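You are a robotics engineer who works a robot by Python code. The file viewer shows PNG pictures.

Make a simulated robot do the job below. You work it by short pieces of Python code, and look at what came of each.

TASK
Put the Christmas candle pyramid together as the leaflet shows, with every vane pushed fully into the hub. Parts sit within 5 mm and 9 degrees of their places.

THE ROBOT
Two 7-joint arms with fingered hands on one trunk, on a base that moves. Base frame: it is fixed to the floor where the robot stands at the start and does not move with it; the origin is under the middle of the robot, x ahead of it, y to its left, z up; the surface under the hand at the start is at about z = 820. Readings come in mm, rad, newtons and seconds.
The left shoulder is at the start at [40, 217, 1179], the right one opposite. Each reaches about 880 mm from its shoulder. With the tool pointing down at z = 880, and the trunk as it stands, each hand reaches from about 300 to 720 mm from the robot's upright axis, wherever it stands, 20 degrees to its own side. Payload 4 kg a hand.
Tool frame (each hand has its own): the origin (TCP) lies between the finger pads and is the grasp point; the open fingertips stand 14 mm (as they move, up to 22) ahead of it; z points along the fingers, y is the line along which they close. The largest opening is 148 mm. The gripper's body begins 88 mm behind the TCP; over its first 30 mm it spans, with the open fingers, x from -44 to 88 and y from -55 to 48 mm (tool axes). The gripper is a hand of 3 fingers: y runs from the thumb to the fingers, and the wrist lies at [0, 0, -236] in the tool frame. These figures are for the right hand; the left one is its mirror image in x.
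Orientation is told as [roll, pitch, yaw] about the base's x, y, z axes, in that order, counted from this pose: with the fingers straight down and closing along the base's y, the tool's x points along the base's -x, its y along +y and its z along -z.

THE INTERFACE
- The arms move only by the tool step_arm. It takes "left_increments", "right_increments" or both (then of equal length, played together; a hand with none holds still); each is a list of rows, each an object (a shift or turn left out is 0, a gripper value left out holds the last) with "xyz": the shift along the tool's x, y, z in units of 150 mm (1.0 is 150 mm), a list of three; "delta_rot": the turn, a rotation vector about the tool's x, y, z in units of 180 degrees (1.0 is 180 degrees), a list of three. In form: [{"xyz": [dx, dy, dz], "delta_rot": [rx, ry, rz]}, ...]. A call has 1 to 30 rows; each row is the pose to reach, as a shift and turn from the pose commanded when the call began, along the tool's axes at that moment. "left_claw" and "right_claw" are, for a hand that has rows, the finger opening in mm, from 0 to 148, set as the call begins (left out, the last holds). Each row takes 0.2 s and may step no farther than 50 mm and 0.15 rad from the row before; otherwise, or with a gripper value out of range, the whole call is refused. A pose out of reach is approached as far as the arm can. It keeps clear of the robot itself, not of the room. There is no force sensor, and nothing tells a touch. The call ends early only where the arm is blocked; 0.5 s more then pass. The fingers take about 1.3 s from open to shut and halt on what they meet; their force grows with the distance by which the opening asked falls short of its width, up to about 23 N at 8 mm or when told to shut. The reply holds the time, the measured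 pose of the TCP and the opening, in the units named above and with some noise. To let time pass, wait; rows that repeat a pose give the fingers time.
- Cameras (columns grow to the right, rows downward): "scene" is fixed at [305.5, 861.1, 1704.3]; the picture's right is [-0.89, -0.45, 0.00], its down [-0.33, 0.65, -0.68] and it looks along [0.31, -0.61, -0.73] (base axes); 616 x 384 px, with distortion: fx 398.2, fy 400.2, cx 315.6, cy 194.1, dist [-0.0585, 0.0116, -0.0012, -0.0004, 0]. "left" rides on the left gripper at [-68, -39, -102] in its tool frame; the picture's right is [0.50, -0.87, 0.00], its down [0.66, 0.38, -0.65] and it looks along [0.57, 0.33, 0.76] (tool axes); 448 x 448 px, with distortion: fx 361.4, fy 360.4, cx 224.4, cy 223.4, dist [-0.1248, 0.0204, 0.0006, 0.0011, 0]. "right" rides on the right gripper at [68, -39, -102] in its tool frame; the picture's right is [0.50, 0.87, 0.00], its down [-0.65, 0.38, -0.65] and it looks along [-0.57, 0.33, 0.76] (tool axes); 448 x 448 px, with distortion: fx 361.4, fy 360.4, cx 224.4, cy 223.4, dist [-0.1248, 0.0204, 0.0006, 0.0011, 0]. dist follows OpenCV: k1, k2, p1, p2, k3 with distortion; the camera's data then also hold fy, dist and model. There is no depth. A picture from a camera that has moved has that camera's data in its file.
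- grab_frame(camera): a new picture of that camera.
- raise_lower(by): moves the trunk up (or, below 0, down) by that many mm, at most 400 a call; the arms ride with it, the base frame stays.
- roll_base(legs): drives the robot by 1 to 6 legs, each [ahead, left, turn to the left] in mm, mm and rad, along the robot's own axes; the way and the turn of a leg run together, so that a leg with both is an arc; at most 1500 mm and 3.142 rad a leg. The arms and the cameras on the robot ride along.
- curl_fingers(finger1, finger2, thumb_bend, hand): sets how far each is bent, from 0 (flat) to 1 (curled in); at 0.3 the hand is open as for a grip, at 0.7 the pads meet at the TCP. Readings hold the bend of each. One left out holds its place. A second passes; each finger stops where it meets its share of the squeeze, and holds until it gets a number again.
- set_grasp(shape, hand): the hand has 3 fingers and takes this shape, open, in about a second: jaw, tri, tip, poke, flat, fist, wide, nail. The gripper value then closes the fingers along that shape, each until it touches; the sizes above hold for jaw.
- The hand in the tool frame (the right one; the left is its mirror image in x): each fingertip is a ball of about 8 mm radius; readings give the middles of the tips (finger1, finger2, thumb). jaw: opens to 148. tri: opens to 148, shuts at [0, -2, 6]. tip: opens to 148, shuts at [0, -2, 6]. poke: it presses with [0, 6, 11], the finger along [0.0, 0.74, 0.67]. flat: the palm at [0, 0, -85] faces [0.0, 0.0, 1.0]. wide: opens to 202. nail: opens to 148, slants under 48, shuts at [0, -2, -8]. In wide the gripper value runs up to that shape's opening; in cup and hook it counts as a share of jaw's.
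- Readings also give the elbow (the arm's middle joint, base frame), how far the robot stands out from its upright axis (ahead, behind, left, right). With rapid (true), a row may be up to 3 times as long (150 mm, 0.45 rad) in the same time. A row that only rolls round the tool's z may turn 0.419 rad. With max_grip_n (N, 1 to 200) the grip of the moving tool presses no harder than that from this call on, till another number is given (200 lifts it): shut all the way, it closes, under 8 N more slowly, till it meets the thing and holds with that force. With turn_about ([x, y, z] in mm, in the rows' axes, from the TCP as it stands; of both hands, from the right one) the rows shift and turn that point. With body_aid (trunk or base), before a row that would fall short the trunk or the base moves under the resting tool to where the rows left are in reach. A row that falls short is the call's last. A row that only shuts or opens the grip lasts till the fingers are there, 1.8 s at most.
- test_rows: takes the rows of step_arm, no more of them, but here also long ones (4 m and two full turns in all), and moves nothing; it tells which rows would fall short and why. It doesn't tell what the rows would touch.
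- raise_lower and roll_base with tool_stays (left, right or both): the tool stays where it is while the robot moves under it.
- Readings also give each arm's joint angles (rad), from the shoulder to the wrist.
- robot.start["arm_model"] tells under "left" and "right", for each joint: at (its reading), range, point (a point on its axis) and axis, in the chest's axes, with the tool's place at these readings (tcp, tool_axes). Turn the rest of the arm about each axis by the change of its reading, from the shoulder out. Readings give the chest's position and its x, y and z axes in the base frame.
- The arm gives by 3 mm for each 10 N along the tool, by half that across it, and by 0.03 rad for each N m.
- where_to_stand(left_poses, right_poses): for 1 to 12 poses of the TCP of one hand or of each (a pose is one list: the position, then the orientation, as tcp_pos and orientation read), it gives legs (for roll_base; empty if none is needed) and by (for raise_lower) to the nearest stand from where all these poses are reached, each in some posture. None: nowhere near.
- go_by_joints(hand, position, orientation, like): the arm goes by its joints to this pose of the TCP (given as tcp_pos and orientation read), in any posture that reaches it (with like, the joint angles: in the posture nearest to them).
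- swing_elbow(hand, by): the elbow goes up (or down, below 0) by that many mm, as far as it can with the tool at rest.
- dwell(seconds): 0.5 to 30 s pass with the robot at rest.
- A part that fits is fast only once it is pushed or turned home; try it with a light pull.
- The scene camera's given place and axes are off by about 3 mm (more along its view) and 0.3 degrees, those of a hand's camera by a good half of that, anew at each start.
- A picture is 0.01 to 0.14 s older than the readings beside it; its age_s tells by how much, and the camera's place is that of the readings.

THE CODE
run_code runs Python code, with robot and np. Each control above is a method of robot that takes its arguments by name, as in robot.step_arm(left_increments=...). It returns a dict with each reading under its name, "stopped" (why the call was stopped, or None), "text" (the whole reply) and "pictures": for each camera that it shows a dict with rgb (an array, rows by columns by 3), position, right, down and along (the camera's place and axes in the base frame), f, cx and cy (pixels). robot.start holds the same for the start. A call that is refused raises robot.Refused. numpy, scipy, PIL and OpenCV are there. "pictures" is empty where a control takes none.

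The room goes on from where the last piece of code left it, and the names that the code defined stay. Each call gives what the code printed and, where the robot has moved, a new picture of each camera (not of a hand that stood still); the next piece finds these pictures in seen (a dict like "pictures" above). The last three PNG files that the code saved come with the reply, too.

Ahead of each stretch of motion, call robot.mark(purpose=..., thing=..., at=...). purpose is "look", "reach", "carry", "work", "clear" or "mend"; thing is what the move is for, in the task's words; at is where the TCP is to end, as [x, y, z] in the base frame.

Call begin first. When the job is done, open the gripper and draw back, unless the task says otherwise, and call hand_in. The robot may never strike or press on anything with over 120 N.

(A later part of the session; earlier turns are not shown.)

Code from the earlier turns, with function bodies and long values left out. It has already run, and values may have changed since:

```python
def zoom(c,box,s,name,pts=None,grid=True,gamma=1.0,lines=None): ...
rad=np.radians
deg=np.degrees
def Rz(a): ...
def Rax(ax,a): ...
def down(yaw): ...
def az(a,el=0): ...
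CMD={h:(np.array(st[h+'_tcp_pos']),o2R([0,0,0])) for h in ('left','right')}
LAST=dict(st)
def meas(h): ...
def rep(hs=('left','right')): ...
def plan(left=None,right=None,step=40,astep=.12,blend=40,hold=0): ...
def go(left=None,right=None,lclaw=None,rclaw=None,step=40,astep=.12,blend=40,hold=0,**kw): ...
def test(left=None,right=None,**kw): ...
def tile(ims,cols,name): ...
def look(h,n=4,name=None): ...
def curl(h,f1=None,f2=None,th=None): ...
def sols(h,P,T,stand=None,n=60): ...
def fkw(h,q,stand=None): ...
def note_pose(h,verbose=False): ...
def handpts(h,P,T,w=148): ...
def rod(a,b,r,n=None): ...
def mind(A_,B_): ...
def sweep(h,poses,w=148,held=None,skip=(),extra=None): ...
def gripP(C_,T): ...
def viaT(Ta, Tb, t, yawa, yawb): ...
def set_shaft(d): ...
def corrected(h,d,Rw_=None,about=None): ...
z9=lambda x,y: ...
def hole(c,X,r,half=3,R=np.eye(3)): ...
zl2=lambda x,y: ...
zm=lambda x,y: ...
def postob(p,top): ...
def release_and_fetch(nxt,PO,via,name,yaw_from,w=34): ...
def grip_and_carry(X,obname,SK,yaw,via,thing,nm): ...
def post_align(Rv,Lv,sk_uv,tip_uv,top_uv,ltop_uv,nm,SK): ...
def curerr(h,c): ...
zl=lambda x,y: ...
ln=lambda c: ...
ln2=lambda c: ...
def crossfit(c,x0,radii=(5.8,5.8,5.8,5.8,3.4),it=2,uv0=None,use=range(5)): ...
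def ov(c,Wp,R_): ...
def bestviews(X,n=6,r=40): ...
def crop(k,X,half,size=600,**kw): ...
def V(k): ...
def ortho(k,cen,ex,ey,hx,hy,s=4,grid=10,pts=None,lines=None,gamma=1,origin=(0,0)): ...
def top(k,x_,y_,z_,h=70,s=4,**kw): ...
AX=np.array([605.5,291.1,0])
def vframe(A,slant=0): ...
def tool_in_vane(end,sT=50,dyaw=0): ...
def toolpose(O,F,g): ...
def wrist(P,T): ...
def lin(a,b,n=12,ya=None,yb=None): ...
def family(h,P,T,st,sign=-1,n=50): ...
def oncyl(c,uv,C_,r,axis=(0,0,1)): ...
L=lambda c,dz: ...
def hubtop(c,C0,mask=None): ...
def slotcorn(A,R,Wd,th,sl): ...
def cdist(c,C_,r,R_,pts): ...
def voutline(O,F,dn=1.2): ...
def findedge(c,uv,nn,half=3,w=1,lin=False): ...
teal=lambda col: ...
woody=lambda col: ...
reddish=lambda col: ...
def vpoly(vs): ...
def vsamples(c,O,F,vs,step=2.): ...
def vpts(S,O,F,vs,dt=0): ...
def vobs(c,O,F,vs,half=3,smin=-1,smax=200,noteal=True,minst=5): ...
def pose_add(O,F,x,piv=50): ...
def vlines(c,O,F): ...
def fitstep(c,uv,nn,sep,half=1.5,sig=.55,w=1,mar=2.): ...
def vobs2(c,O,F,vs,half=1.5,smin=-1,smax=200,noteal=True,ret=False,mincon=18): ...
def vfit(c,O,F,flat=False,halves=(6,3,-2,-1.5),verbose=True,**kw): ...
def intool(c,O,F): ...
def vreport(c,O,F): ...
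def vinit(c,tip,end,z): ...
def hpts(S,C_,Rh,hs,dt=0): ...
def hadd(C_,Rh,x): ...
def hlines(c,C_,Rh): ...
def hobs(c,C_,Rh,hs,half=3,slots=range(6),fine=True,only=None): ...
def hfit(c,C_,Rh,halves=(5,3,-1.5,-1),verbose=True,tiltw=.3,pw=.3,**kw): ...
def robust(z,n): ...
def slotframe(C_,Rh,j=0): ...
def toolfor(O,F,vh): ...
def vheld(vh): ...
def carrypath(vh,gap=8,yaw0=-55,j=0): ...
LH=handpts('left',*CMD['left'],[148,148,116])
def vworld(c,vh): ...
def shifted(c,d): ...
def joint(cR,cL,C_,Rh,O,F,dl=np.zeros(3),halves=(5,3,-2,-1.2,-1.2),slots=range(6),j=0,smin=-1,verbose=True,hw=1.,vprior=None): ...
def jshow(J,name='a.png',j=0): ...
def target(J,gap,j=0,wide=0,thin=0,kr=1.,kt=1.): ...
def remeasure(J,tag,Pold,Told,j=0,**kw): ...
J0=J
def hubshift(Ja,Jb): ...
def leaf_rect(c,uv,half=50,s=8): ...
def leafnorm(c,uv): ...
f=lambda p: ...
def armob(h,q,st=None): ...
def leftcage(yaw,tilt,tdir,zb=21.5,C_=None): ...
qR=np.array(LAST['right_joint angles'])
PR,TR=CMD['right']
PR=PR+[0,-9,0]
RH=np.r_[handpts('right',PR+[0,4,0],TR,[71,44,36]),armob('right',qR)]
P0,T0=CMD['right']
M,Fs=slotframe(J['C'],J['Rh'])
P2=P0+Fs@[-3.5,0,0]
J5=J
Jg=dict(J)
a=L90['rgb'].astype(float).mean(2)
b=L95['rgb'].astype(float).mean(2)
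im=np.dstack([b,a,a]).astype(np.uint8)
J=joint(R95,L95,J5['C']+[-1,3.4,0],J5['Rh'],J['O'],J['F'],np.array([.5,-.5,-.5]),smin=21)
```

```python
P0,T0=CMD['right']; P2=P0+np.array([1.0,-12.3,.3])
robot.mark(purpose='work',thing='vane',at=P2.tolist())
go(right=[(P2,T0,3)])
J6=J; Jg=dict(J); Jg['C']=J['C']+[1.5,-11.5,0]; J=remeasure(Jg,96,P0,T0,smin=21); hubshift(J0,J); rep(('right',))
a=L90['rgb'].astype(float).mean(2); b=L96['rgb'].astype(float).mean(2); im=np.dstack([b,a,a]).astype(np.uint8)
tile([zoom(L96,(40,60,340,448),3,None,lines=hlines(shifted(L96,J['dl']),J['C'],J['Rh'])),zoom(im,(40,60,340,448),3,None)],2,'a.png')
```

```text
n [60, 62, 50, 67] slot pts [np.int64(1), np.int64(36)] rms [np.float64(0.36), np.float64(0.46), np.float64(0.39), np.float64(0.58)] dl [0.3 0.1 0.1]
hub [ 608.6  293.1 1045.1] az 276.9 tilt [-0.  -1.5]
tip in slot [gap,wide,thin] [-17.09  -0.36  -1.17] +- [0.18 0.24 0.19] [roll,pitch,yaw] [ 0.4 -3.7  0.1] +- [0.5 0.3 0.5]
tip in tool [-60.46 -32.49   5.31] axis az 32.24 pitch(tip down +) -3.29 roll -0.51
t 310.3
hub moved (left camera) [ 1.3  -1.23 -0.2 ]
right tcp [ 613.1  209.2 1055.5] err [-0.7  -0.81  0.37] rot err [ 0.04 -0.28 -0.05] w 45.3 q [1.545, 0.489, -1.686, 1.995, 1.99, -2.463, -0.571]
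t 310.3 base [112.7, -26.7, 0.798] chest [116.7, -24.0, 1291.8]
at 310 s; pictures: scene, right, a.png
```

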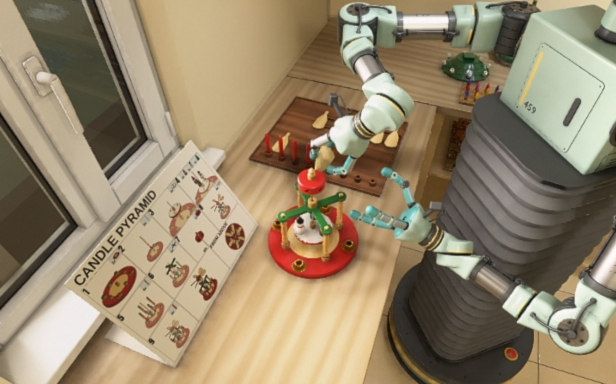

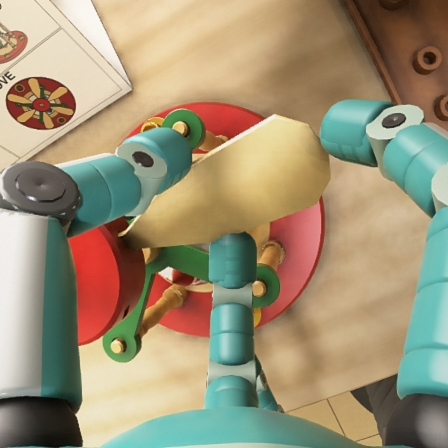

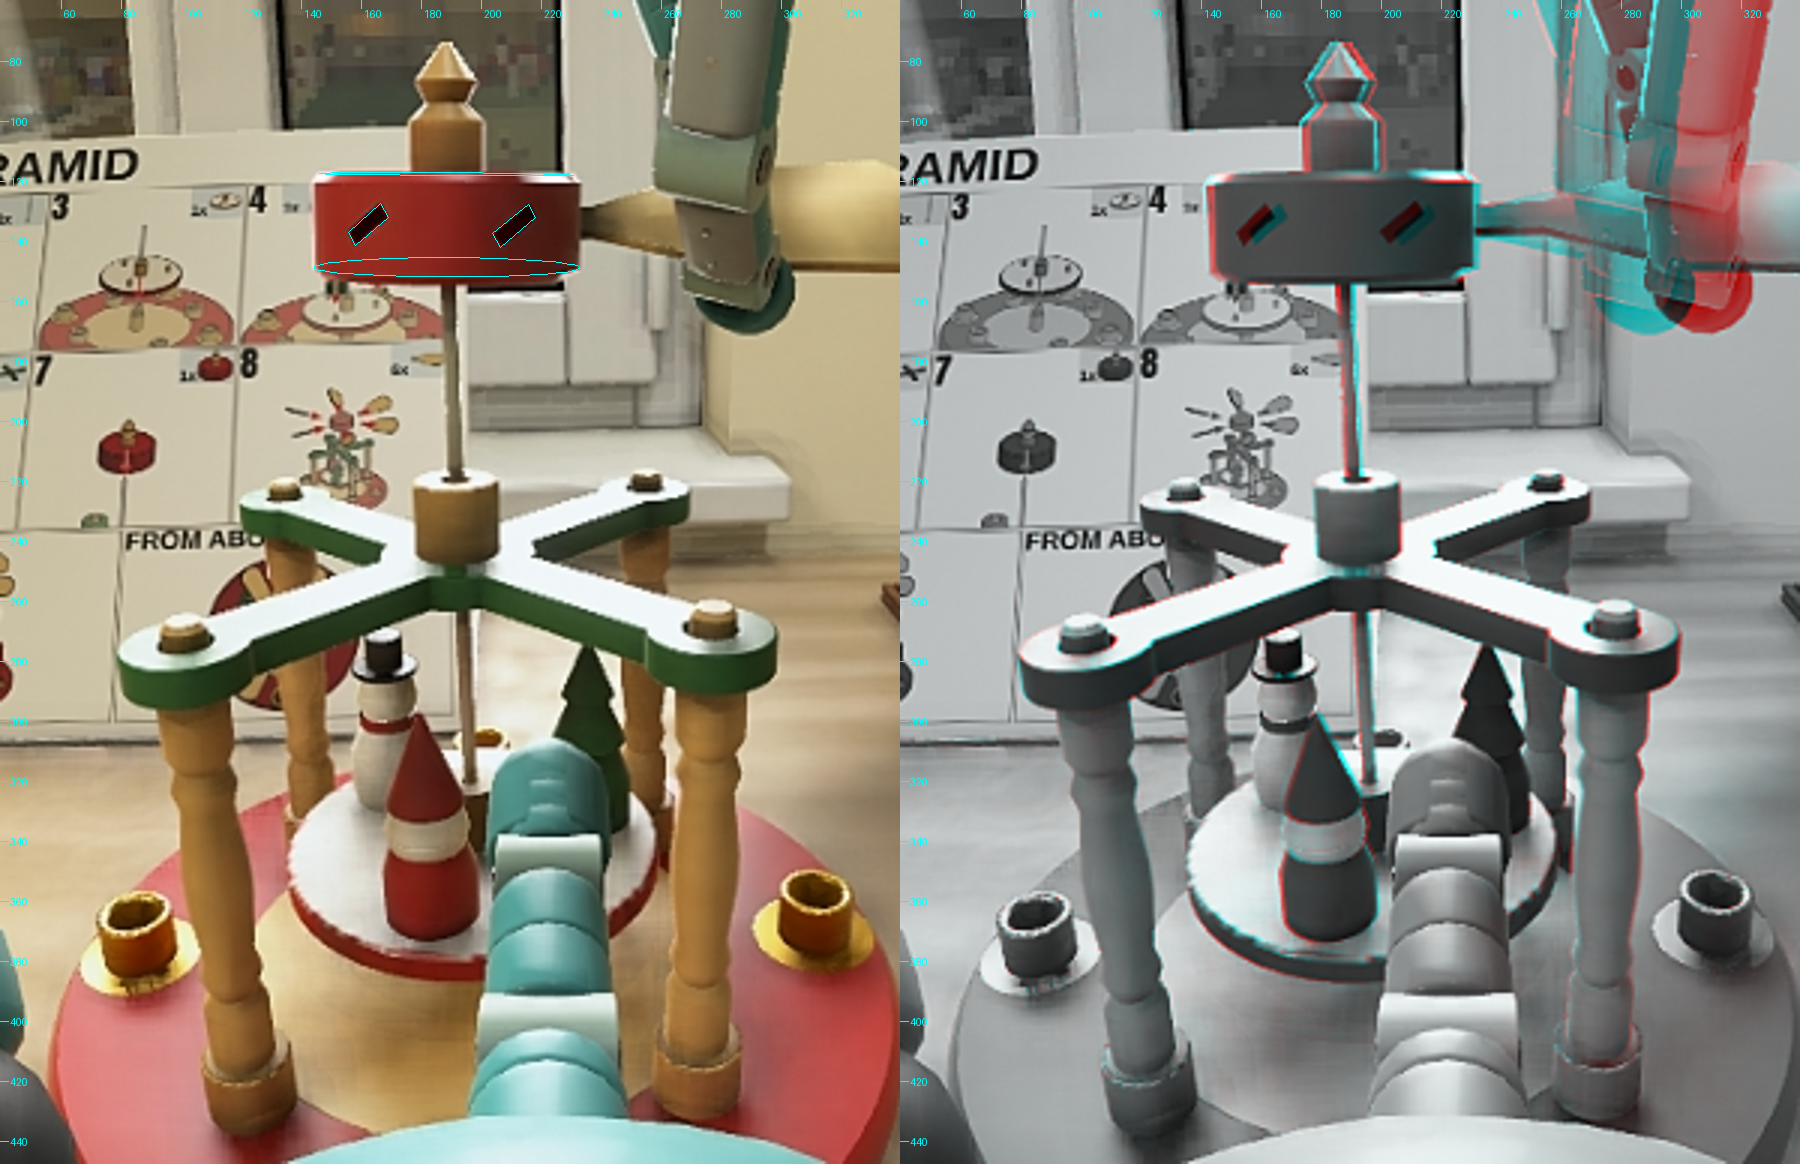

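```python
def swingpath(C_,a,n=8):
    P,T=CMD['right']; C_=np.array([C_[0],C_[1],0.]); return [(C_+Rz(a*t)@(P-C_),Rz(a*t)@T) for t in np.linspace(0,1,n+1)[1:]]
Cc=J['C']+(CMD['right'][0]-R96['P'])*.5; print(Cc)
W=swingpath(Cc+[-.7,0,0],55); test(right=W,blend=5,astep=.09)
robot.mark(purpose='work',thing='hub',at=W[-1][0].tolist())
go(right=W,blend=5,astep=.09)
look('right',2,'R97'); look('left',2,'L97'); rep(('right',))
tile([zoom(R97,(0,80,360,440),2,None),zoom(L97,(60,60,300,300),3,None)],2,'a.png')
```

```text
[ 608.01  292.83 1044.81]
13 rows: every row is in reach
right fingertips at the last pose, as now bent (base frame): [[719.0, 230.0, 1055.0], [659.0, 239.0, 1032.0], [678.0, 275.0, 1060.0]]
right tcp [ 678.8  249.3 1056.8] err [-0.08 -1.34  1.67] rot err [-0.07 -0.11  0.11] w 45.3 q [1.108, 0.761, -1.061, 1.965, 1.365, -1.784, -2.358]
t 313.4 base [112.7, -26.7, 0.798] chest [115.5, -24.3, 1291.0]
at 313 s; pictures: scene, right, a.png
```

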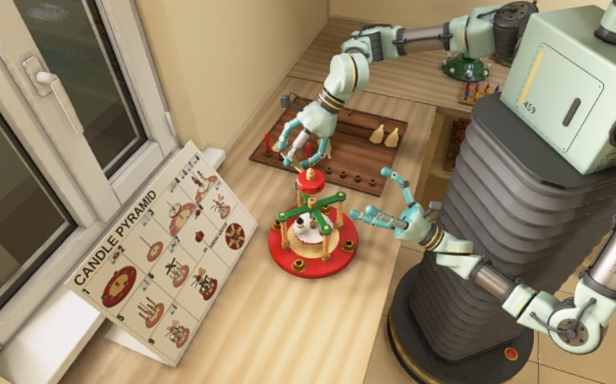

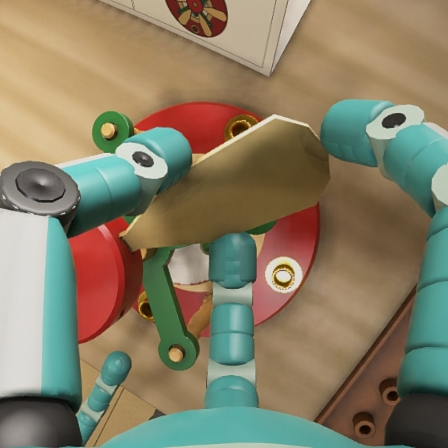

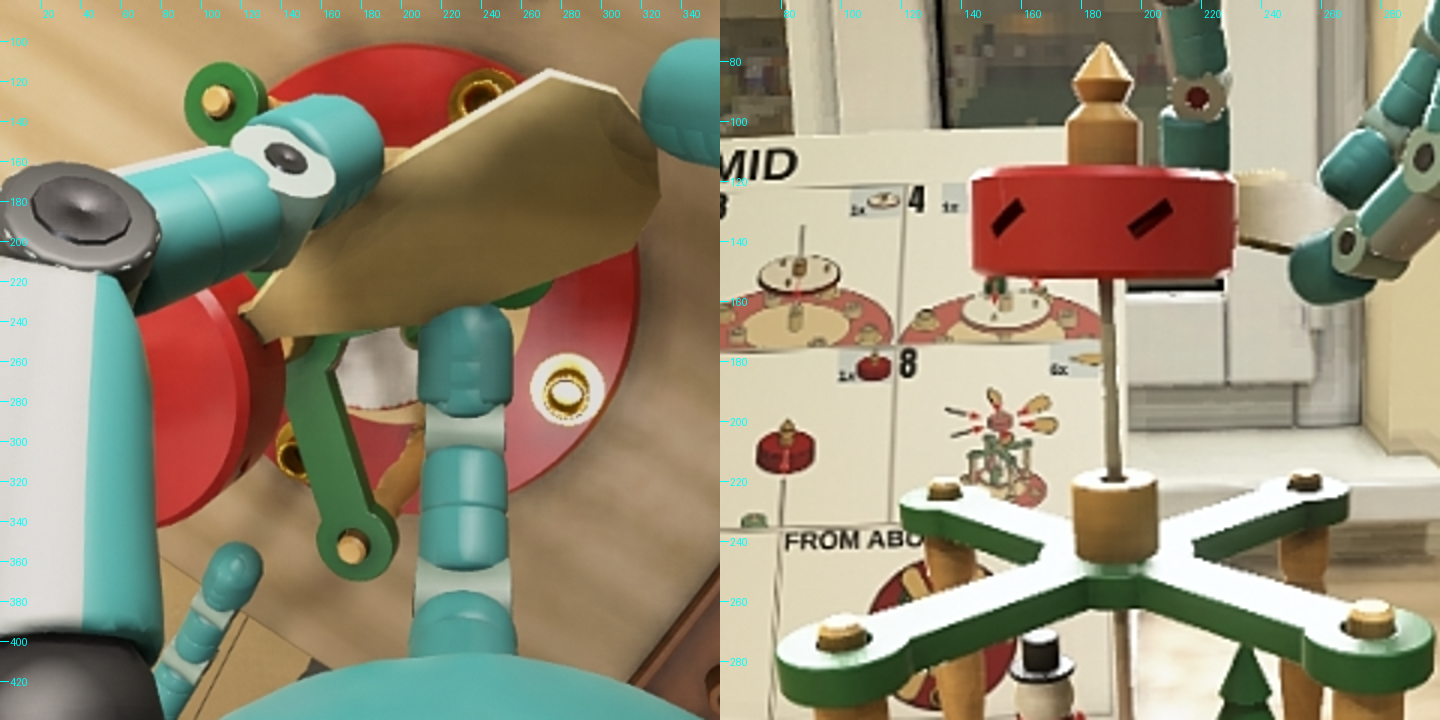

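```python
P,T=CMD['right']
robot.mark(purpose='clear',thing='vane',at=(P-T[:,2]*35).tolist())
curl('right',.36,.545,.55)
look('right',2,'R98'); look('left',2,'L98')
tile([zoom(R98,(0,80,360,440),2,None),zoom(L98,(60,60,300,300),3,None)],2,'a.png')
```

```text
right width 72.8 [[56.2, 32.1, 4.9], [-31.2, 19.7, 5.9], [0.2, -34.7, 6.2]] [0.4, 0.54, 0.55] t 314.7
at 315 s; pictures: scene, right, a.png
```

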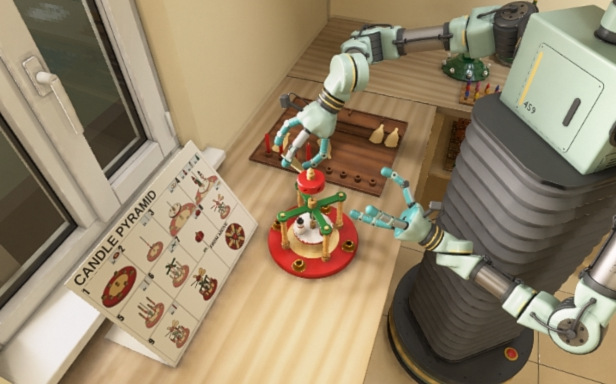

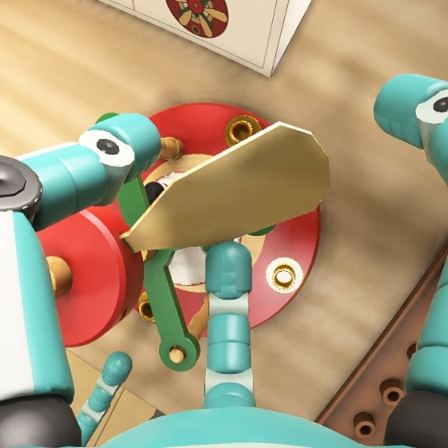

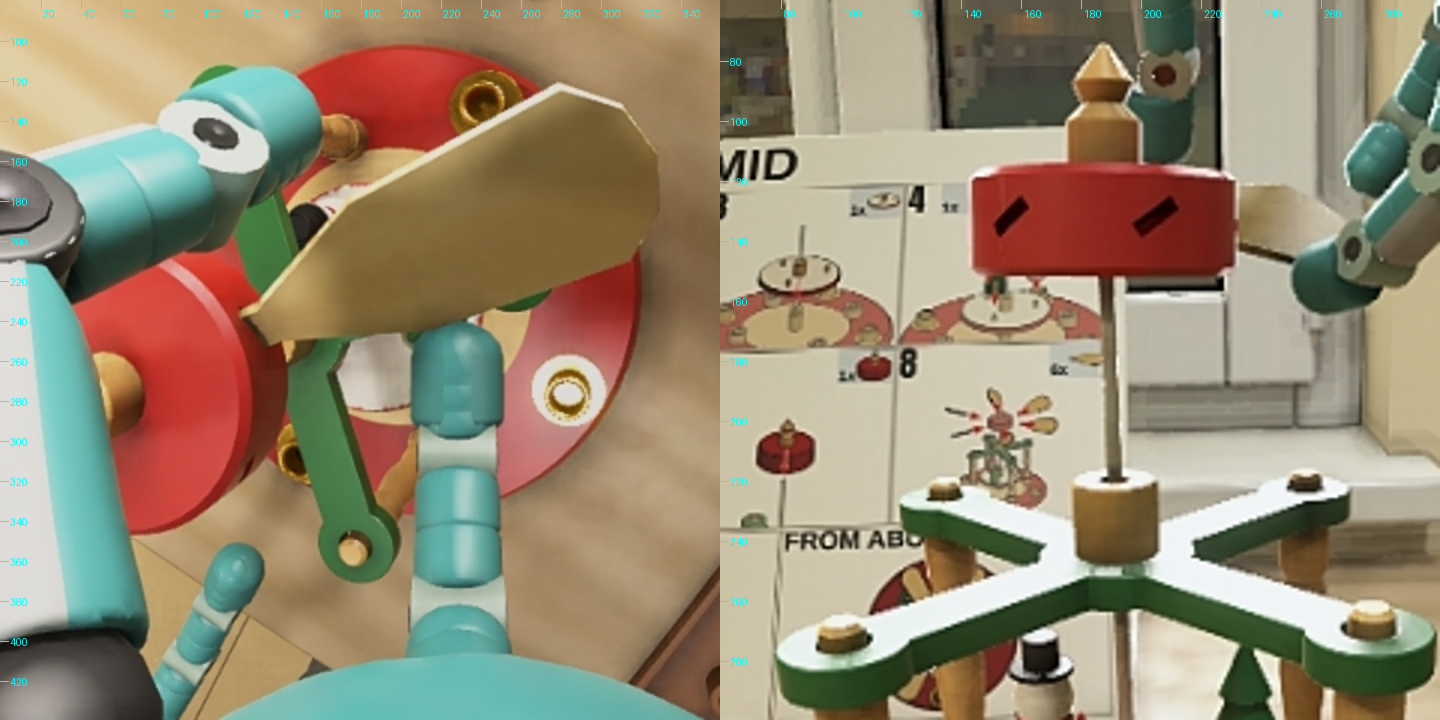

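```python
def vaneob(A,C_=None,dp=17):
    C_=np.array([606.3,292.3,1044.]) if C_ is None else C_
    F=vframe(A,35); O=C_+F[:,0]*(32.2-dp); return np.array([[*(O+F[:,0]*s_+F[:,1]*k*(np.interp(s_,[20,50,95,107],[5,18,21,6])-2)),3.5] for s_ in range(20,108,7) for k in(-1,-.5,0,.5,1)])
def fetchpath(O,A,sT,lat,yawa,hover=45,end='f1',yawb=None):
    P,T=CMD['right']; F=vframe(A); Pg,Tg=toolpose(O+F[:,1]*lat,F,tool_in_vane(end,sT)); Pg[2]=O[2]+7.9
    yawb=A-150 if yawb is None else yawb
    P1=P-T[:,2]*32+T@[-3,2,0]; Pe=Pg+[0,0,hover]; W=[(P1,T,14)]
    for t,tr,zt in((.22,.12,0.),(.55,.55,.35),(.85,.9,.8)):
        p=P1+(Pe-P1)*t; p[2]=P1[2]+(Pe[2]-P1[2])*zt; W.append((p,viaT(T,Tg,tr,yawa,yawb)))
    return W+[(Pe,Tg,30)],(Pg,Tg)
O2=np.array([609.7,-252.0,834.3])
W,(Pg,Tg)=fetchpath(O2,95,60.5,-4,182)
ps=plan(right=W,blend=40)['right']; sweep('right',ps,[126,57,54],extra={'v':vaneob(332),'LH':LH}); test(right=W,blend=40)
robot.mark(purpose='reach',thing='vane',at=Pg.tolist())
go(right=W,blend=40)
look('right',4,'R99'); look('left',3,'L99'); note_pose('right',True); print(LAST['right_fingertips'])
O2,F2=vfit(R99,O2,vframe(95),True); print(O2,deg(np.arctan2(F2[1,0],F2[0,0])))
HC,HR=hfit(L99,np.array([607,292,1045.]),Rz(270),pw=.5)
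tile([zoom(R99,(0,0,448,448),2,None,lines=vlines(R99,O2,F2)),zoom(L99,(60,40,360,340),3,None,lines=hlines(L99,HC,HR))],2,'a.png')
```

```text
closest [('v', (np.float64(2.5), 0)), ('hub', (np.float64(29.0), 0)), ('pb', (np.float64(55.9), 0)), ('cross', (np.float64(56.3), 0)), ('shaft', (np.float64(57.3), 0))] of 39
39 rows: every row is in reach
right fingertips at the last pose, as now bent (base frame): [[602.0, -128.0, 882.0], [642.0, -207.0, 881.0], [579.0, -212.0, 881.0]]
right cam-cmd [ 0.03  1.23 -0.77] [0.26 0.1  0.04] read-cmd [-1.01  0.28 -1.1 ]
[[61.0, 35.3, 5.4], [-31.2, 19.7, 5.9], [0.2, -34.7, 6.2]]
n 107 rms 0.37 sd [0.05 0.03 0.05]
[ 610.19 -251.78  834.3 ] 94.92511176224247
hub [ 608.87  291.52 1043.89] az 268.4 tilt [ 3.3 -1.1] n 76 36 rms 0.11
at 324 s; pictures: scene, right, a.png
```

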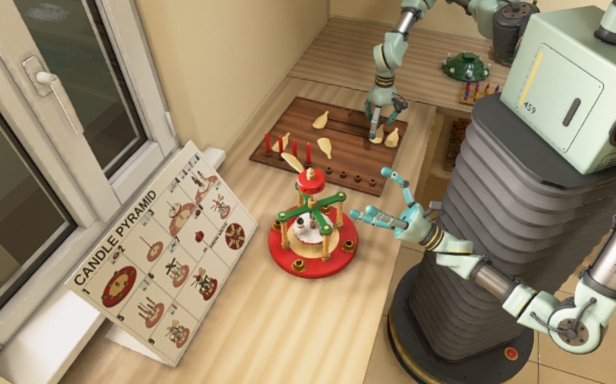

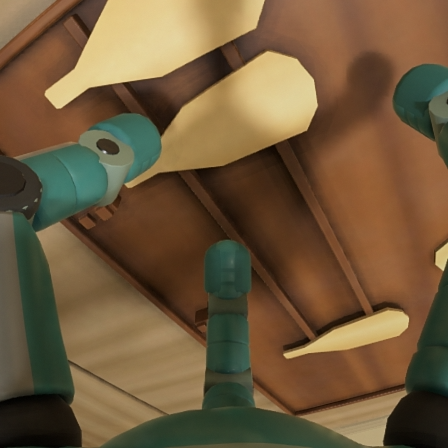

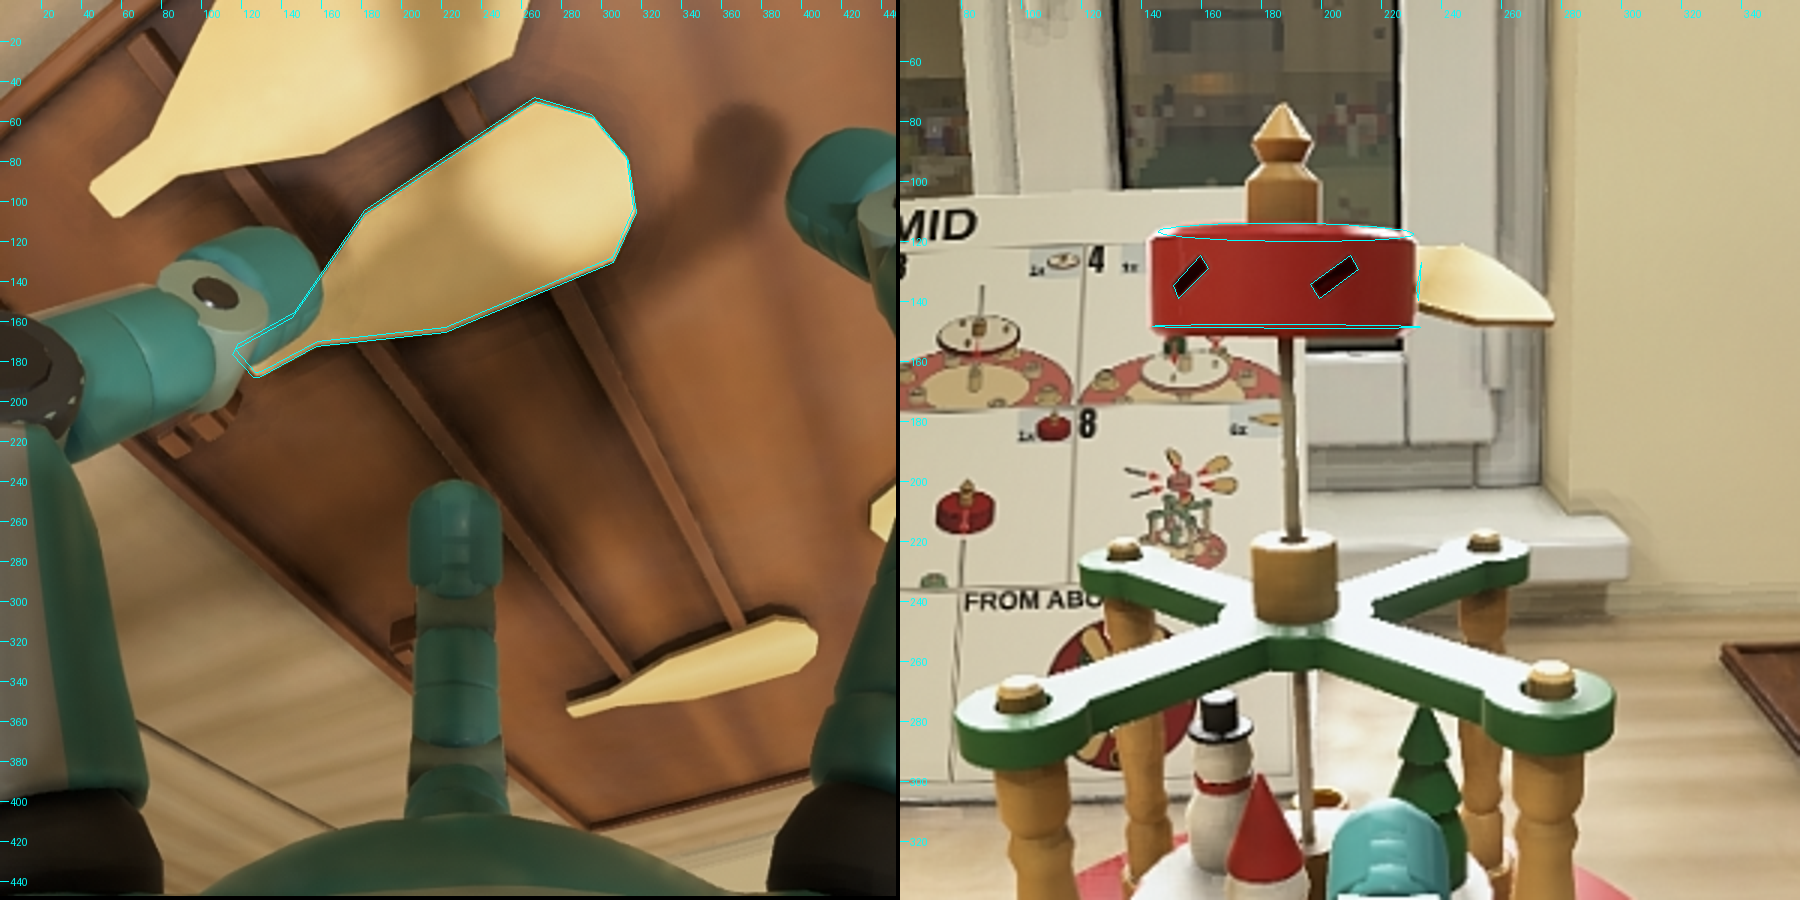

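```python
def descend(c,O,A,sT,lat,z,end='f1',dyaw=0):
    F=vframe(A); Pg,Tg=toolpose(O+F[:,1]*lat,F,tool_in_vane(end,sT,dyaw)); Pg[2]=z
    d=(CMD['right'][0]-c['P'])+.6*curerr('right',c); d[2]=0; Pg=Pg+d; print('d',d)
    robot.mark(purpose='reach',thing='vane',at=Pg.tolist())
    go(right=[(Pg+[0,0,14],Tg,15),(Pg,Tg,5)],blend=3)
descend(R99,O2,95,60.3,-3.7,842.2)
look('right',3,'R100'); print(meas('right')[0],R100['P'],LAST['right_fingertips'])
O,F=vfit(R100,O2,F2); vreport(R100,O,F)
zoom(R100,(0,0,448,448),3,'a.png',lines=vlines(R100,O,F))
```

```text
d [-0.36 -0.7   0.  ]
[ 608.6 -193.7  841.2] [ 607.85 -192.16  841.78] [[61.0, 35.3, 5.4], [-31.2, 19.7, 5.9], [0.2, -34.7, 6.2]]
n 119 rms 0.41 sd [0.06 0.09 0.16 0.39 0.23 0.14]
tip in tool [-49.56 -33.12   7.7 ] axis az 30.43 pitch(tip down +) -0.29 roll 1.0
at 326 s; pictures: scene, right, a.png
```

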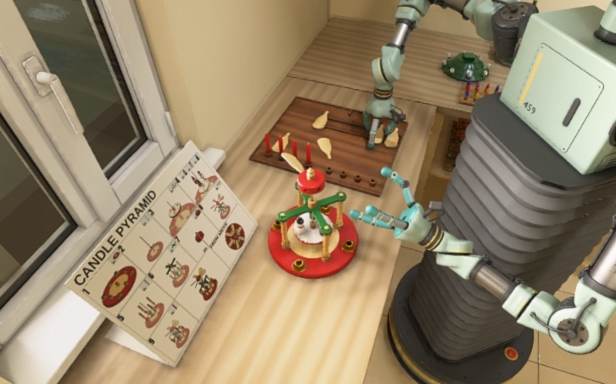

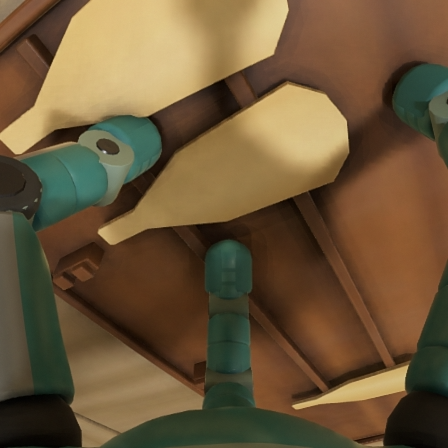

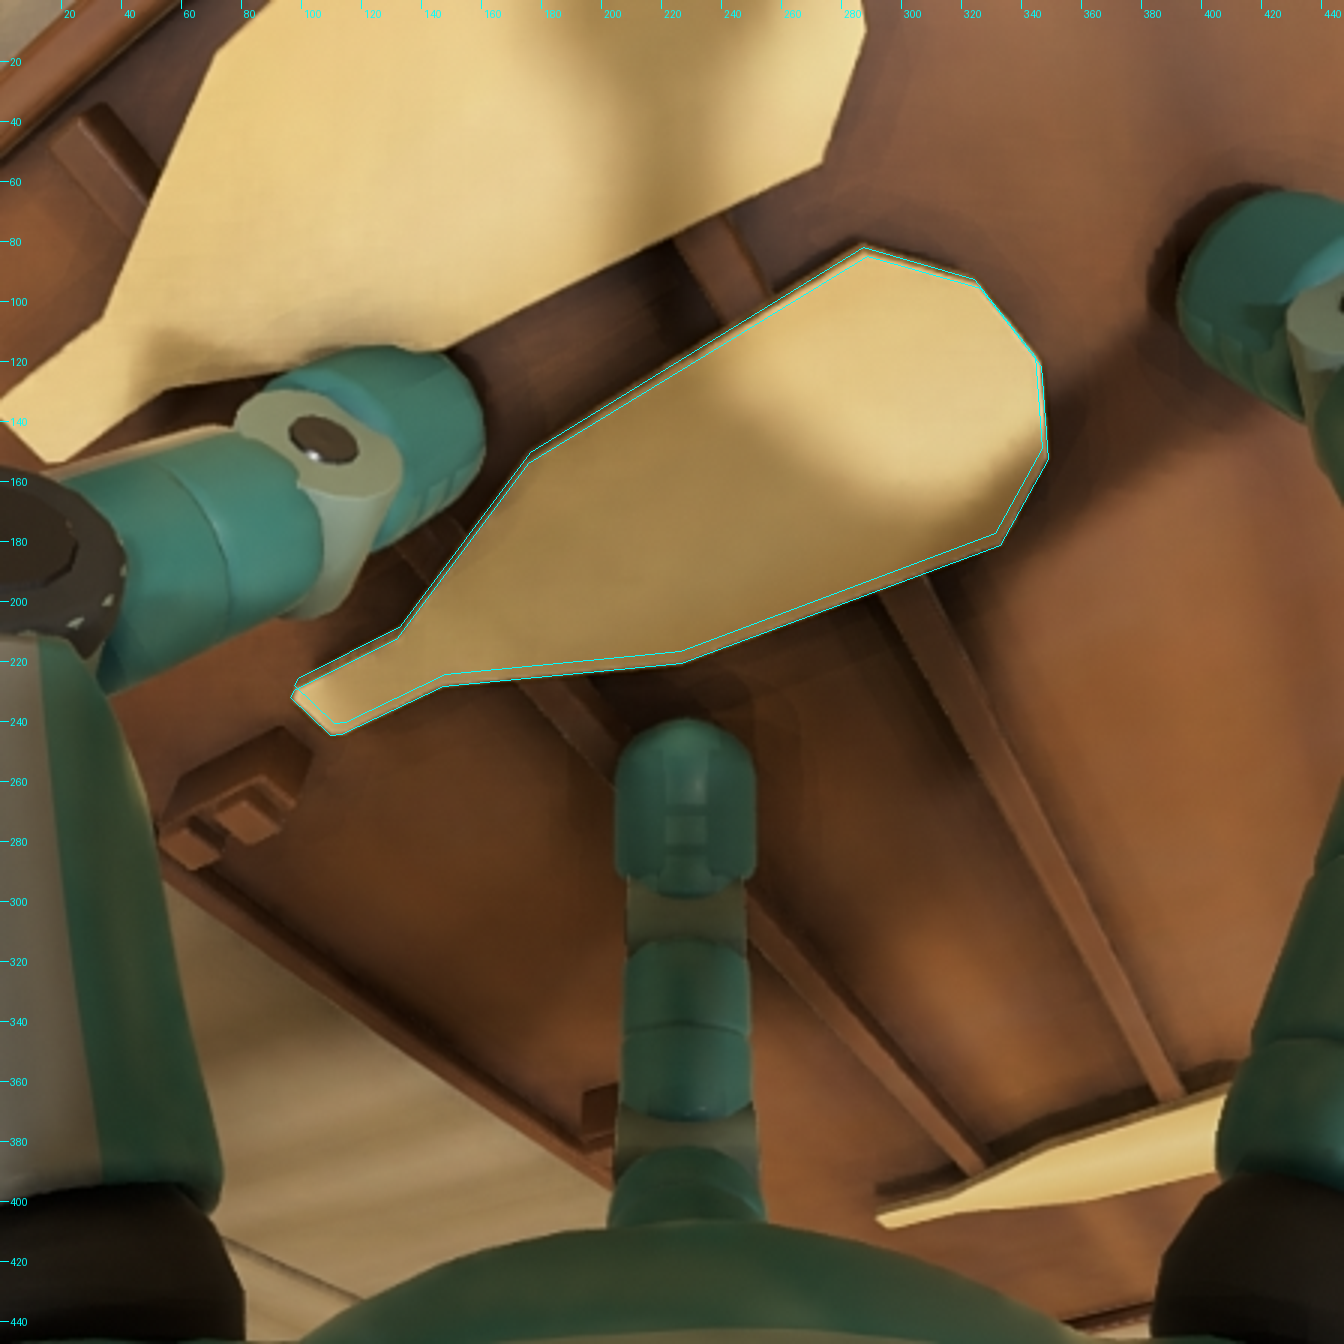

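```python
curl('right',.505,.61,.61)
look('right',3,'R101'); print(meas('right')[0])
zoom(R101,(0,0,448,448),3,'a.png',lines=vlines(R100,O,F))
```

```text
right width 47.6 [[39.3, 22.5, 7.2], [-30.1, 16.5, 6.9], [-0.2, -25.4, 5.9]] [0.49, 0.56, 0.61] t 327.4
[ 607.2 -193.8  842.9]
at 327 s; pictures: scene, right, a.png
```

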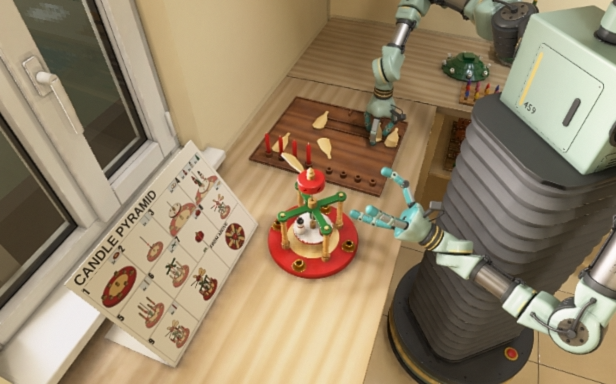

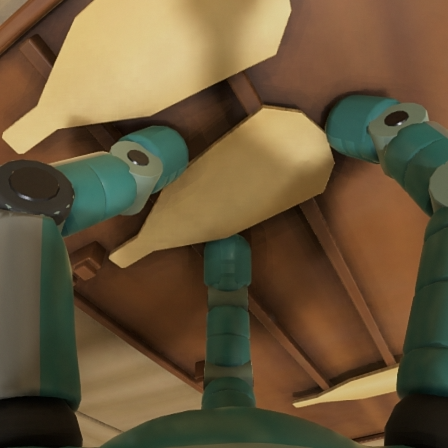

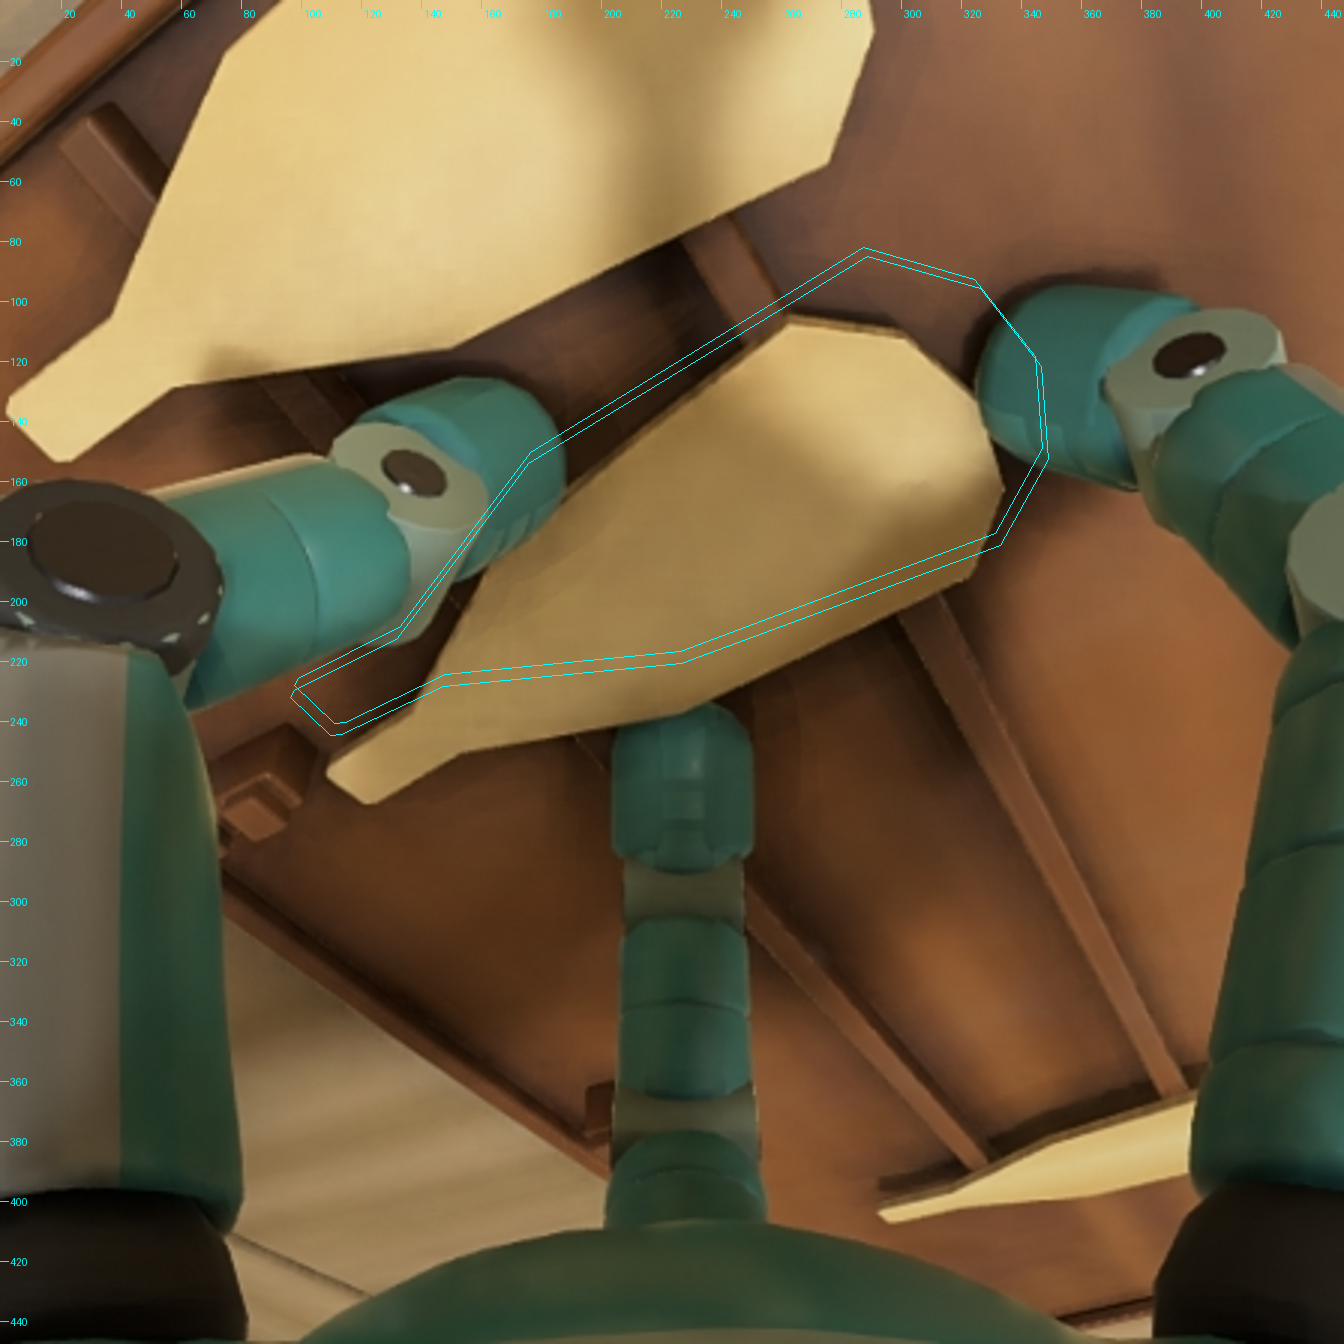

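```python
r=curl('right',f2=.612)
look('right',2,'R102'); print(meas('right')[0],R102['P'])
f2r=np.hypot(*r['right_fingertips'][1][:2]); print(f2r)
zoom(R102,(60,80,380,300),4,'a.png')
```

```text
right width 46.8 [[38.1, 22.4, 6.5], [-28.5, 15.6, 7.2], [-0.2, -25.4, 5.9]] [0.5, 0.56, 0.61] t 328.6
[ 607.3 -193.8  842.6] [ 607.99 -193.26  842.34]
32.49015235421342
at 329 s; pictures: scene, a.png
```

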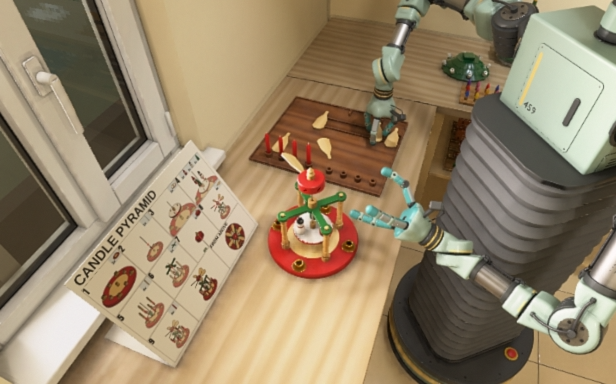

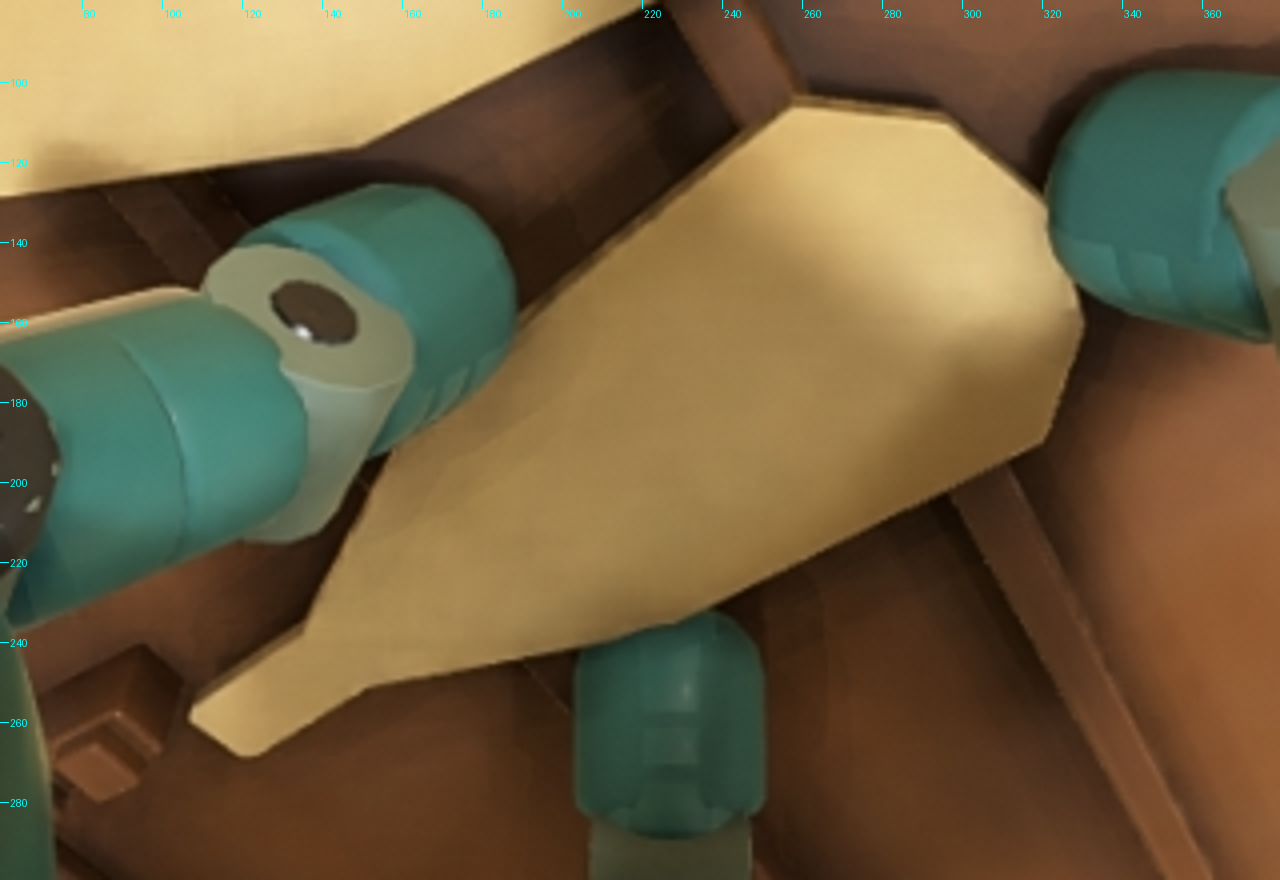

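```python
def liftvane(tag,tip,end,dz=28):
    P,T=CMD['right']
    robot.mark(purpose='carry',thing='vane',at=(P+[0,0,dz]).tolist())
    go(right=[(P+[0,0,8],T,4),(P+[0,0,dz],T,10)],blend=2)
    c=look('right',4,'R%s'%tag); print(meas('right')[0],c['P'],LAST['right_fingertips'])
    O,F=vfit(c,*vinit(c,tip,end,c['P'][2]-6.5)); vreport(c,O,F)
    zoom(c,(60,80,380,300),4,'a.png',lines=vlines(c,O,F)); return intool(c,O,F)
VH=liftvane(103,(113,264),(323,134))
```

```text
[ 606.9 -192.3  870.6] [ 607.81 -193.06  871.45] [[40.0, 23.7, 6.6], [-26.6, 16.8, 6.6], [-0.8, -23.8, 5.3]]
n 109 rms 0.23 sd [0.1  0.14 0.25 0.31 0.21 0.12]
tip in tool [-62.91 -22.63   9.06] axis az 21.55 pitch(tip down +) 1.31 roll 1.29
at 330 s; pictures: scene, right, a.png
```

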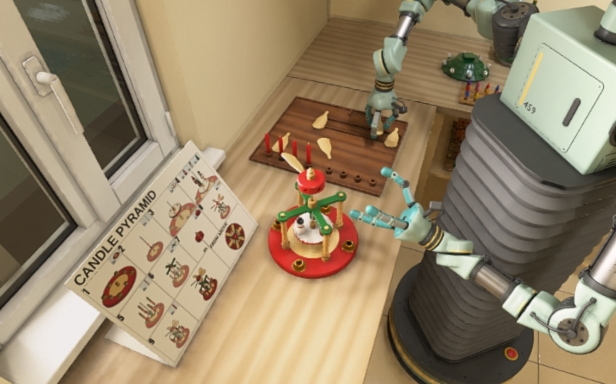

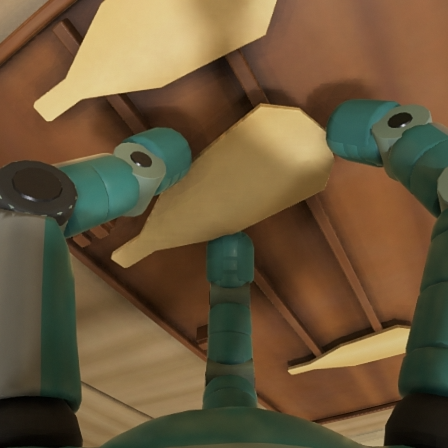

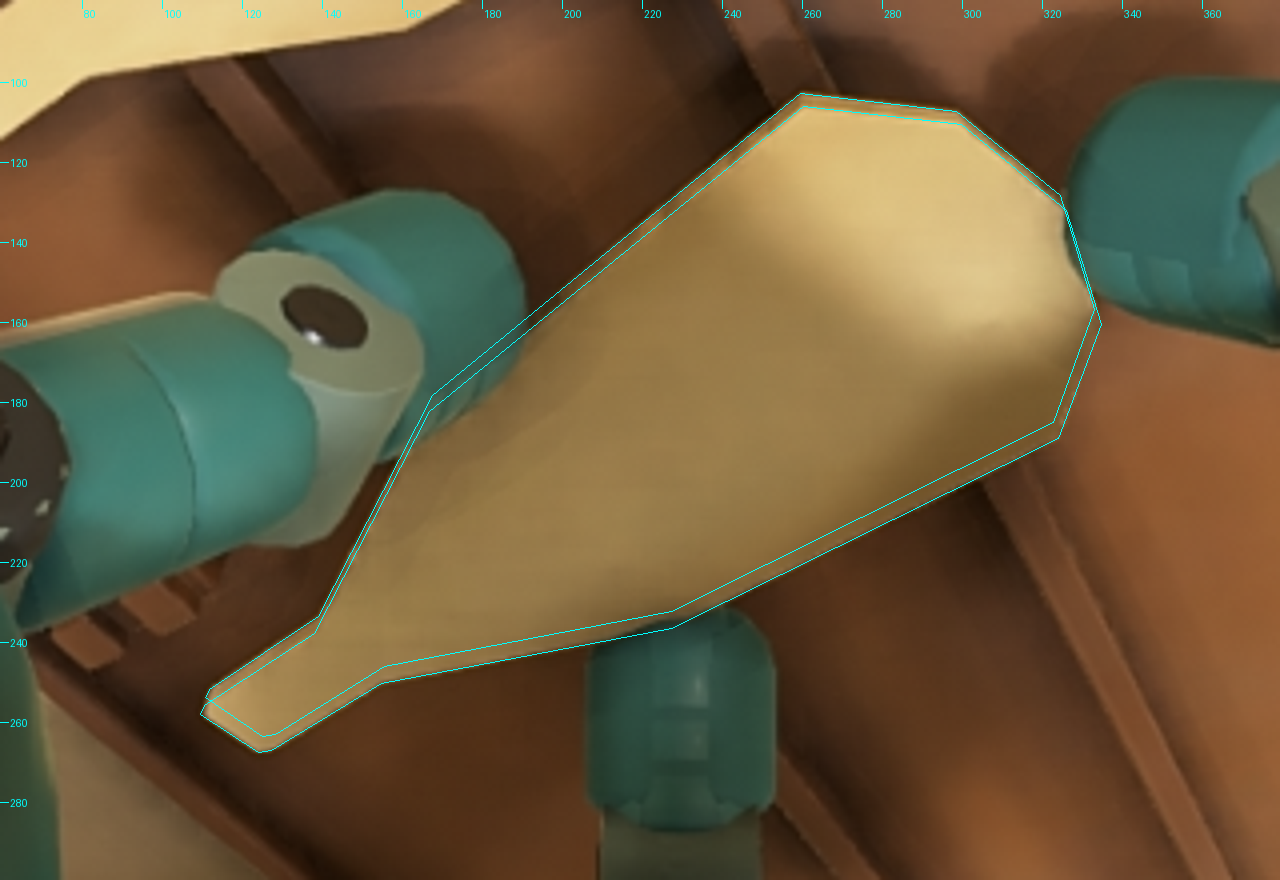

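```python
def carry_and_measure(tag,vh,yaw0=-55,gap=7.5,extra=None,slots=range(6),w=(71,46,33)):
    W=carrypath(vh,gap,yaw0); ps=plan(right=W,blend=50)['right']
    sweep('right',ps,list(w),held=vheld(vh),extra=dict(LH=LH,**(extra or {})))
    r=test(right=W,blend=50)
    if 'every row' not in r['text']: return None
    robot.mark(purpose='carry',thing='vane',at=W[-1][0].tolist())
    go(right=W,blend=50)
    cR=look('right',3,'R%s'%tag); cL=look('left',3,'L%s'%tag); note_pose('right',True)
    O,F=vfit(cR,*vworld(cR,vh),halves=(6,4,3,-2,-1.5))
    J=joint(cR,cL,HC,HR,O,F,slots=slots); jshow(J); return J
HC=np.array([608,291.8,1044.3])
J=carry_and_measure(104,VH,extra={'v':vaneob(329)})
```

```text
closest [('hub', (np.float64(3.0), 29)), ('v', (np.float64(28.4), 29)), ('shaft', (np.float64(32.0), 29)), ('LH', (np.float64(58.9), 27)), ('pa', (np.float64(61.6), 29))] of 30
30 rows: every row is in reach
right fingertips at the last pose, as now bent (base frame): [[598.0, 139.0, 1039.0], [584.0, 204.0, 1031.0], [625.0, 193.0, 1056.0]]
right cam-cmd [ 1.22 -0.84  1.36] [-0.01 -0.13 -0.2 ] read-cmd [ 0.07 -0.77 -0.01]
n 97 rms 0.28 sd [0.08 0.13 0.22 0.32 0.19 0.11]
n [94, 78, 37, 56] slot pts [np.int64(8), np.int64(33)] rms [np.float64(0.57), np.float64(0.8), np.float64(1.06), np.float64(0.95)] dl [ 0.8 -1.9 -1.4]
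hub [ 609.7  290.3 1047.8] az 260.6 tilt [-0.6 -3. ]
tip in slot [gap,wide,thin] [ 6.39  3.57 -3.87] +- [0.23 0.37 0.2 ] [roll,pitch,yaw] [-3.9  2.6  7.5] +- [0.5 0.2 0.4]
tip in tool [-63.15 -22.61   9.36] axis az 21.56 pitch(tip down +) 1.16 roll 0.93
at 337 s; pictures: scene, right, a.png
```

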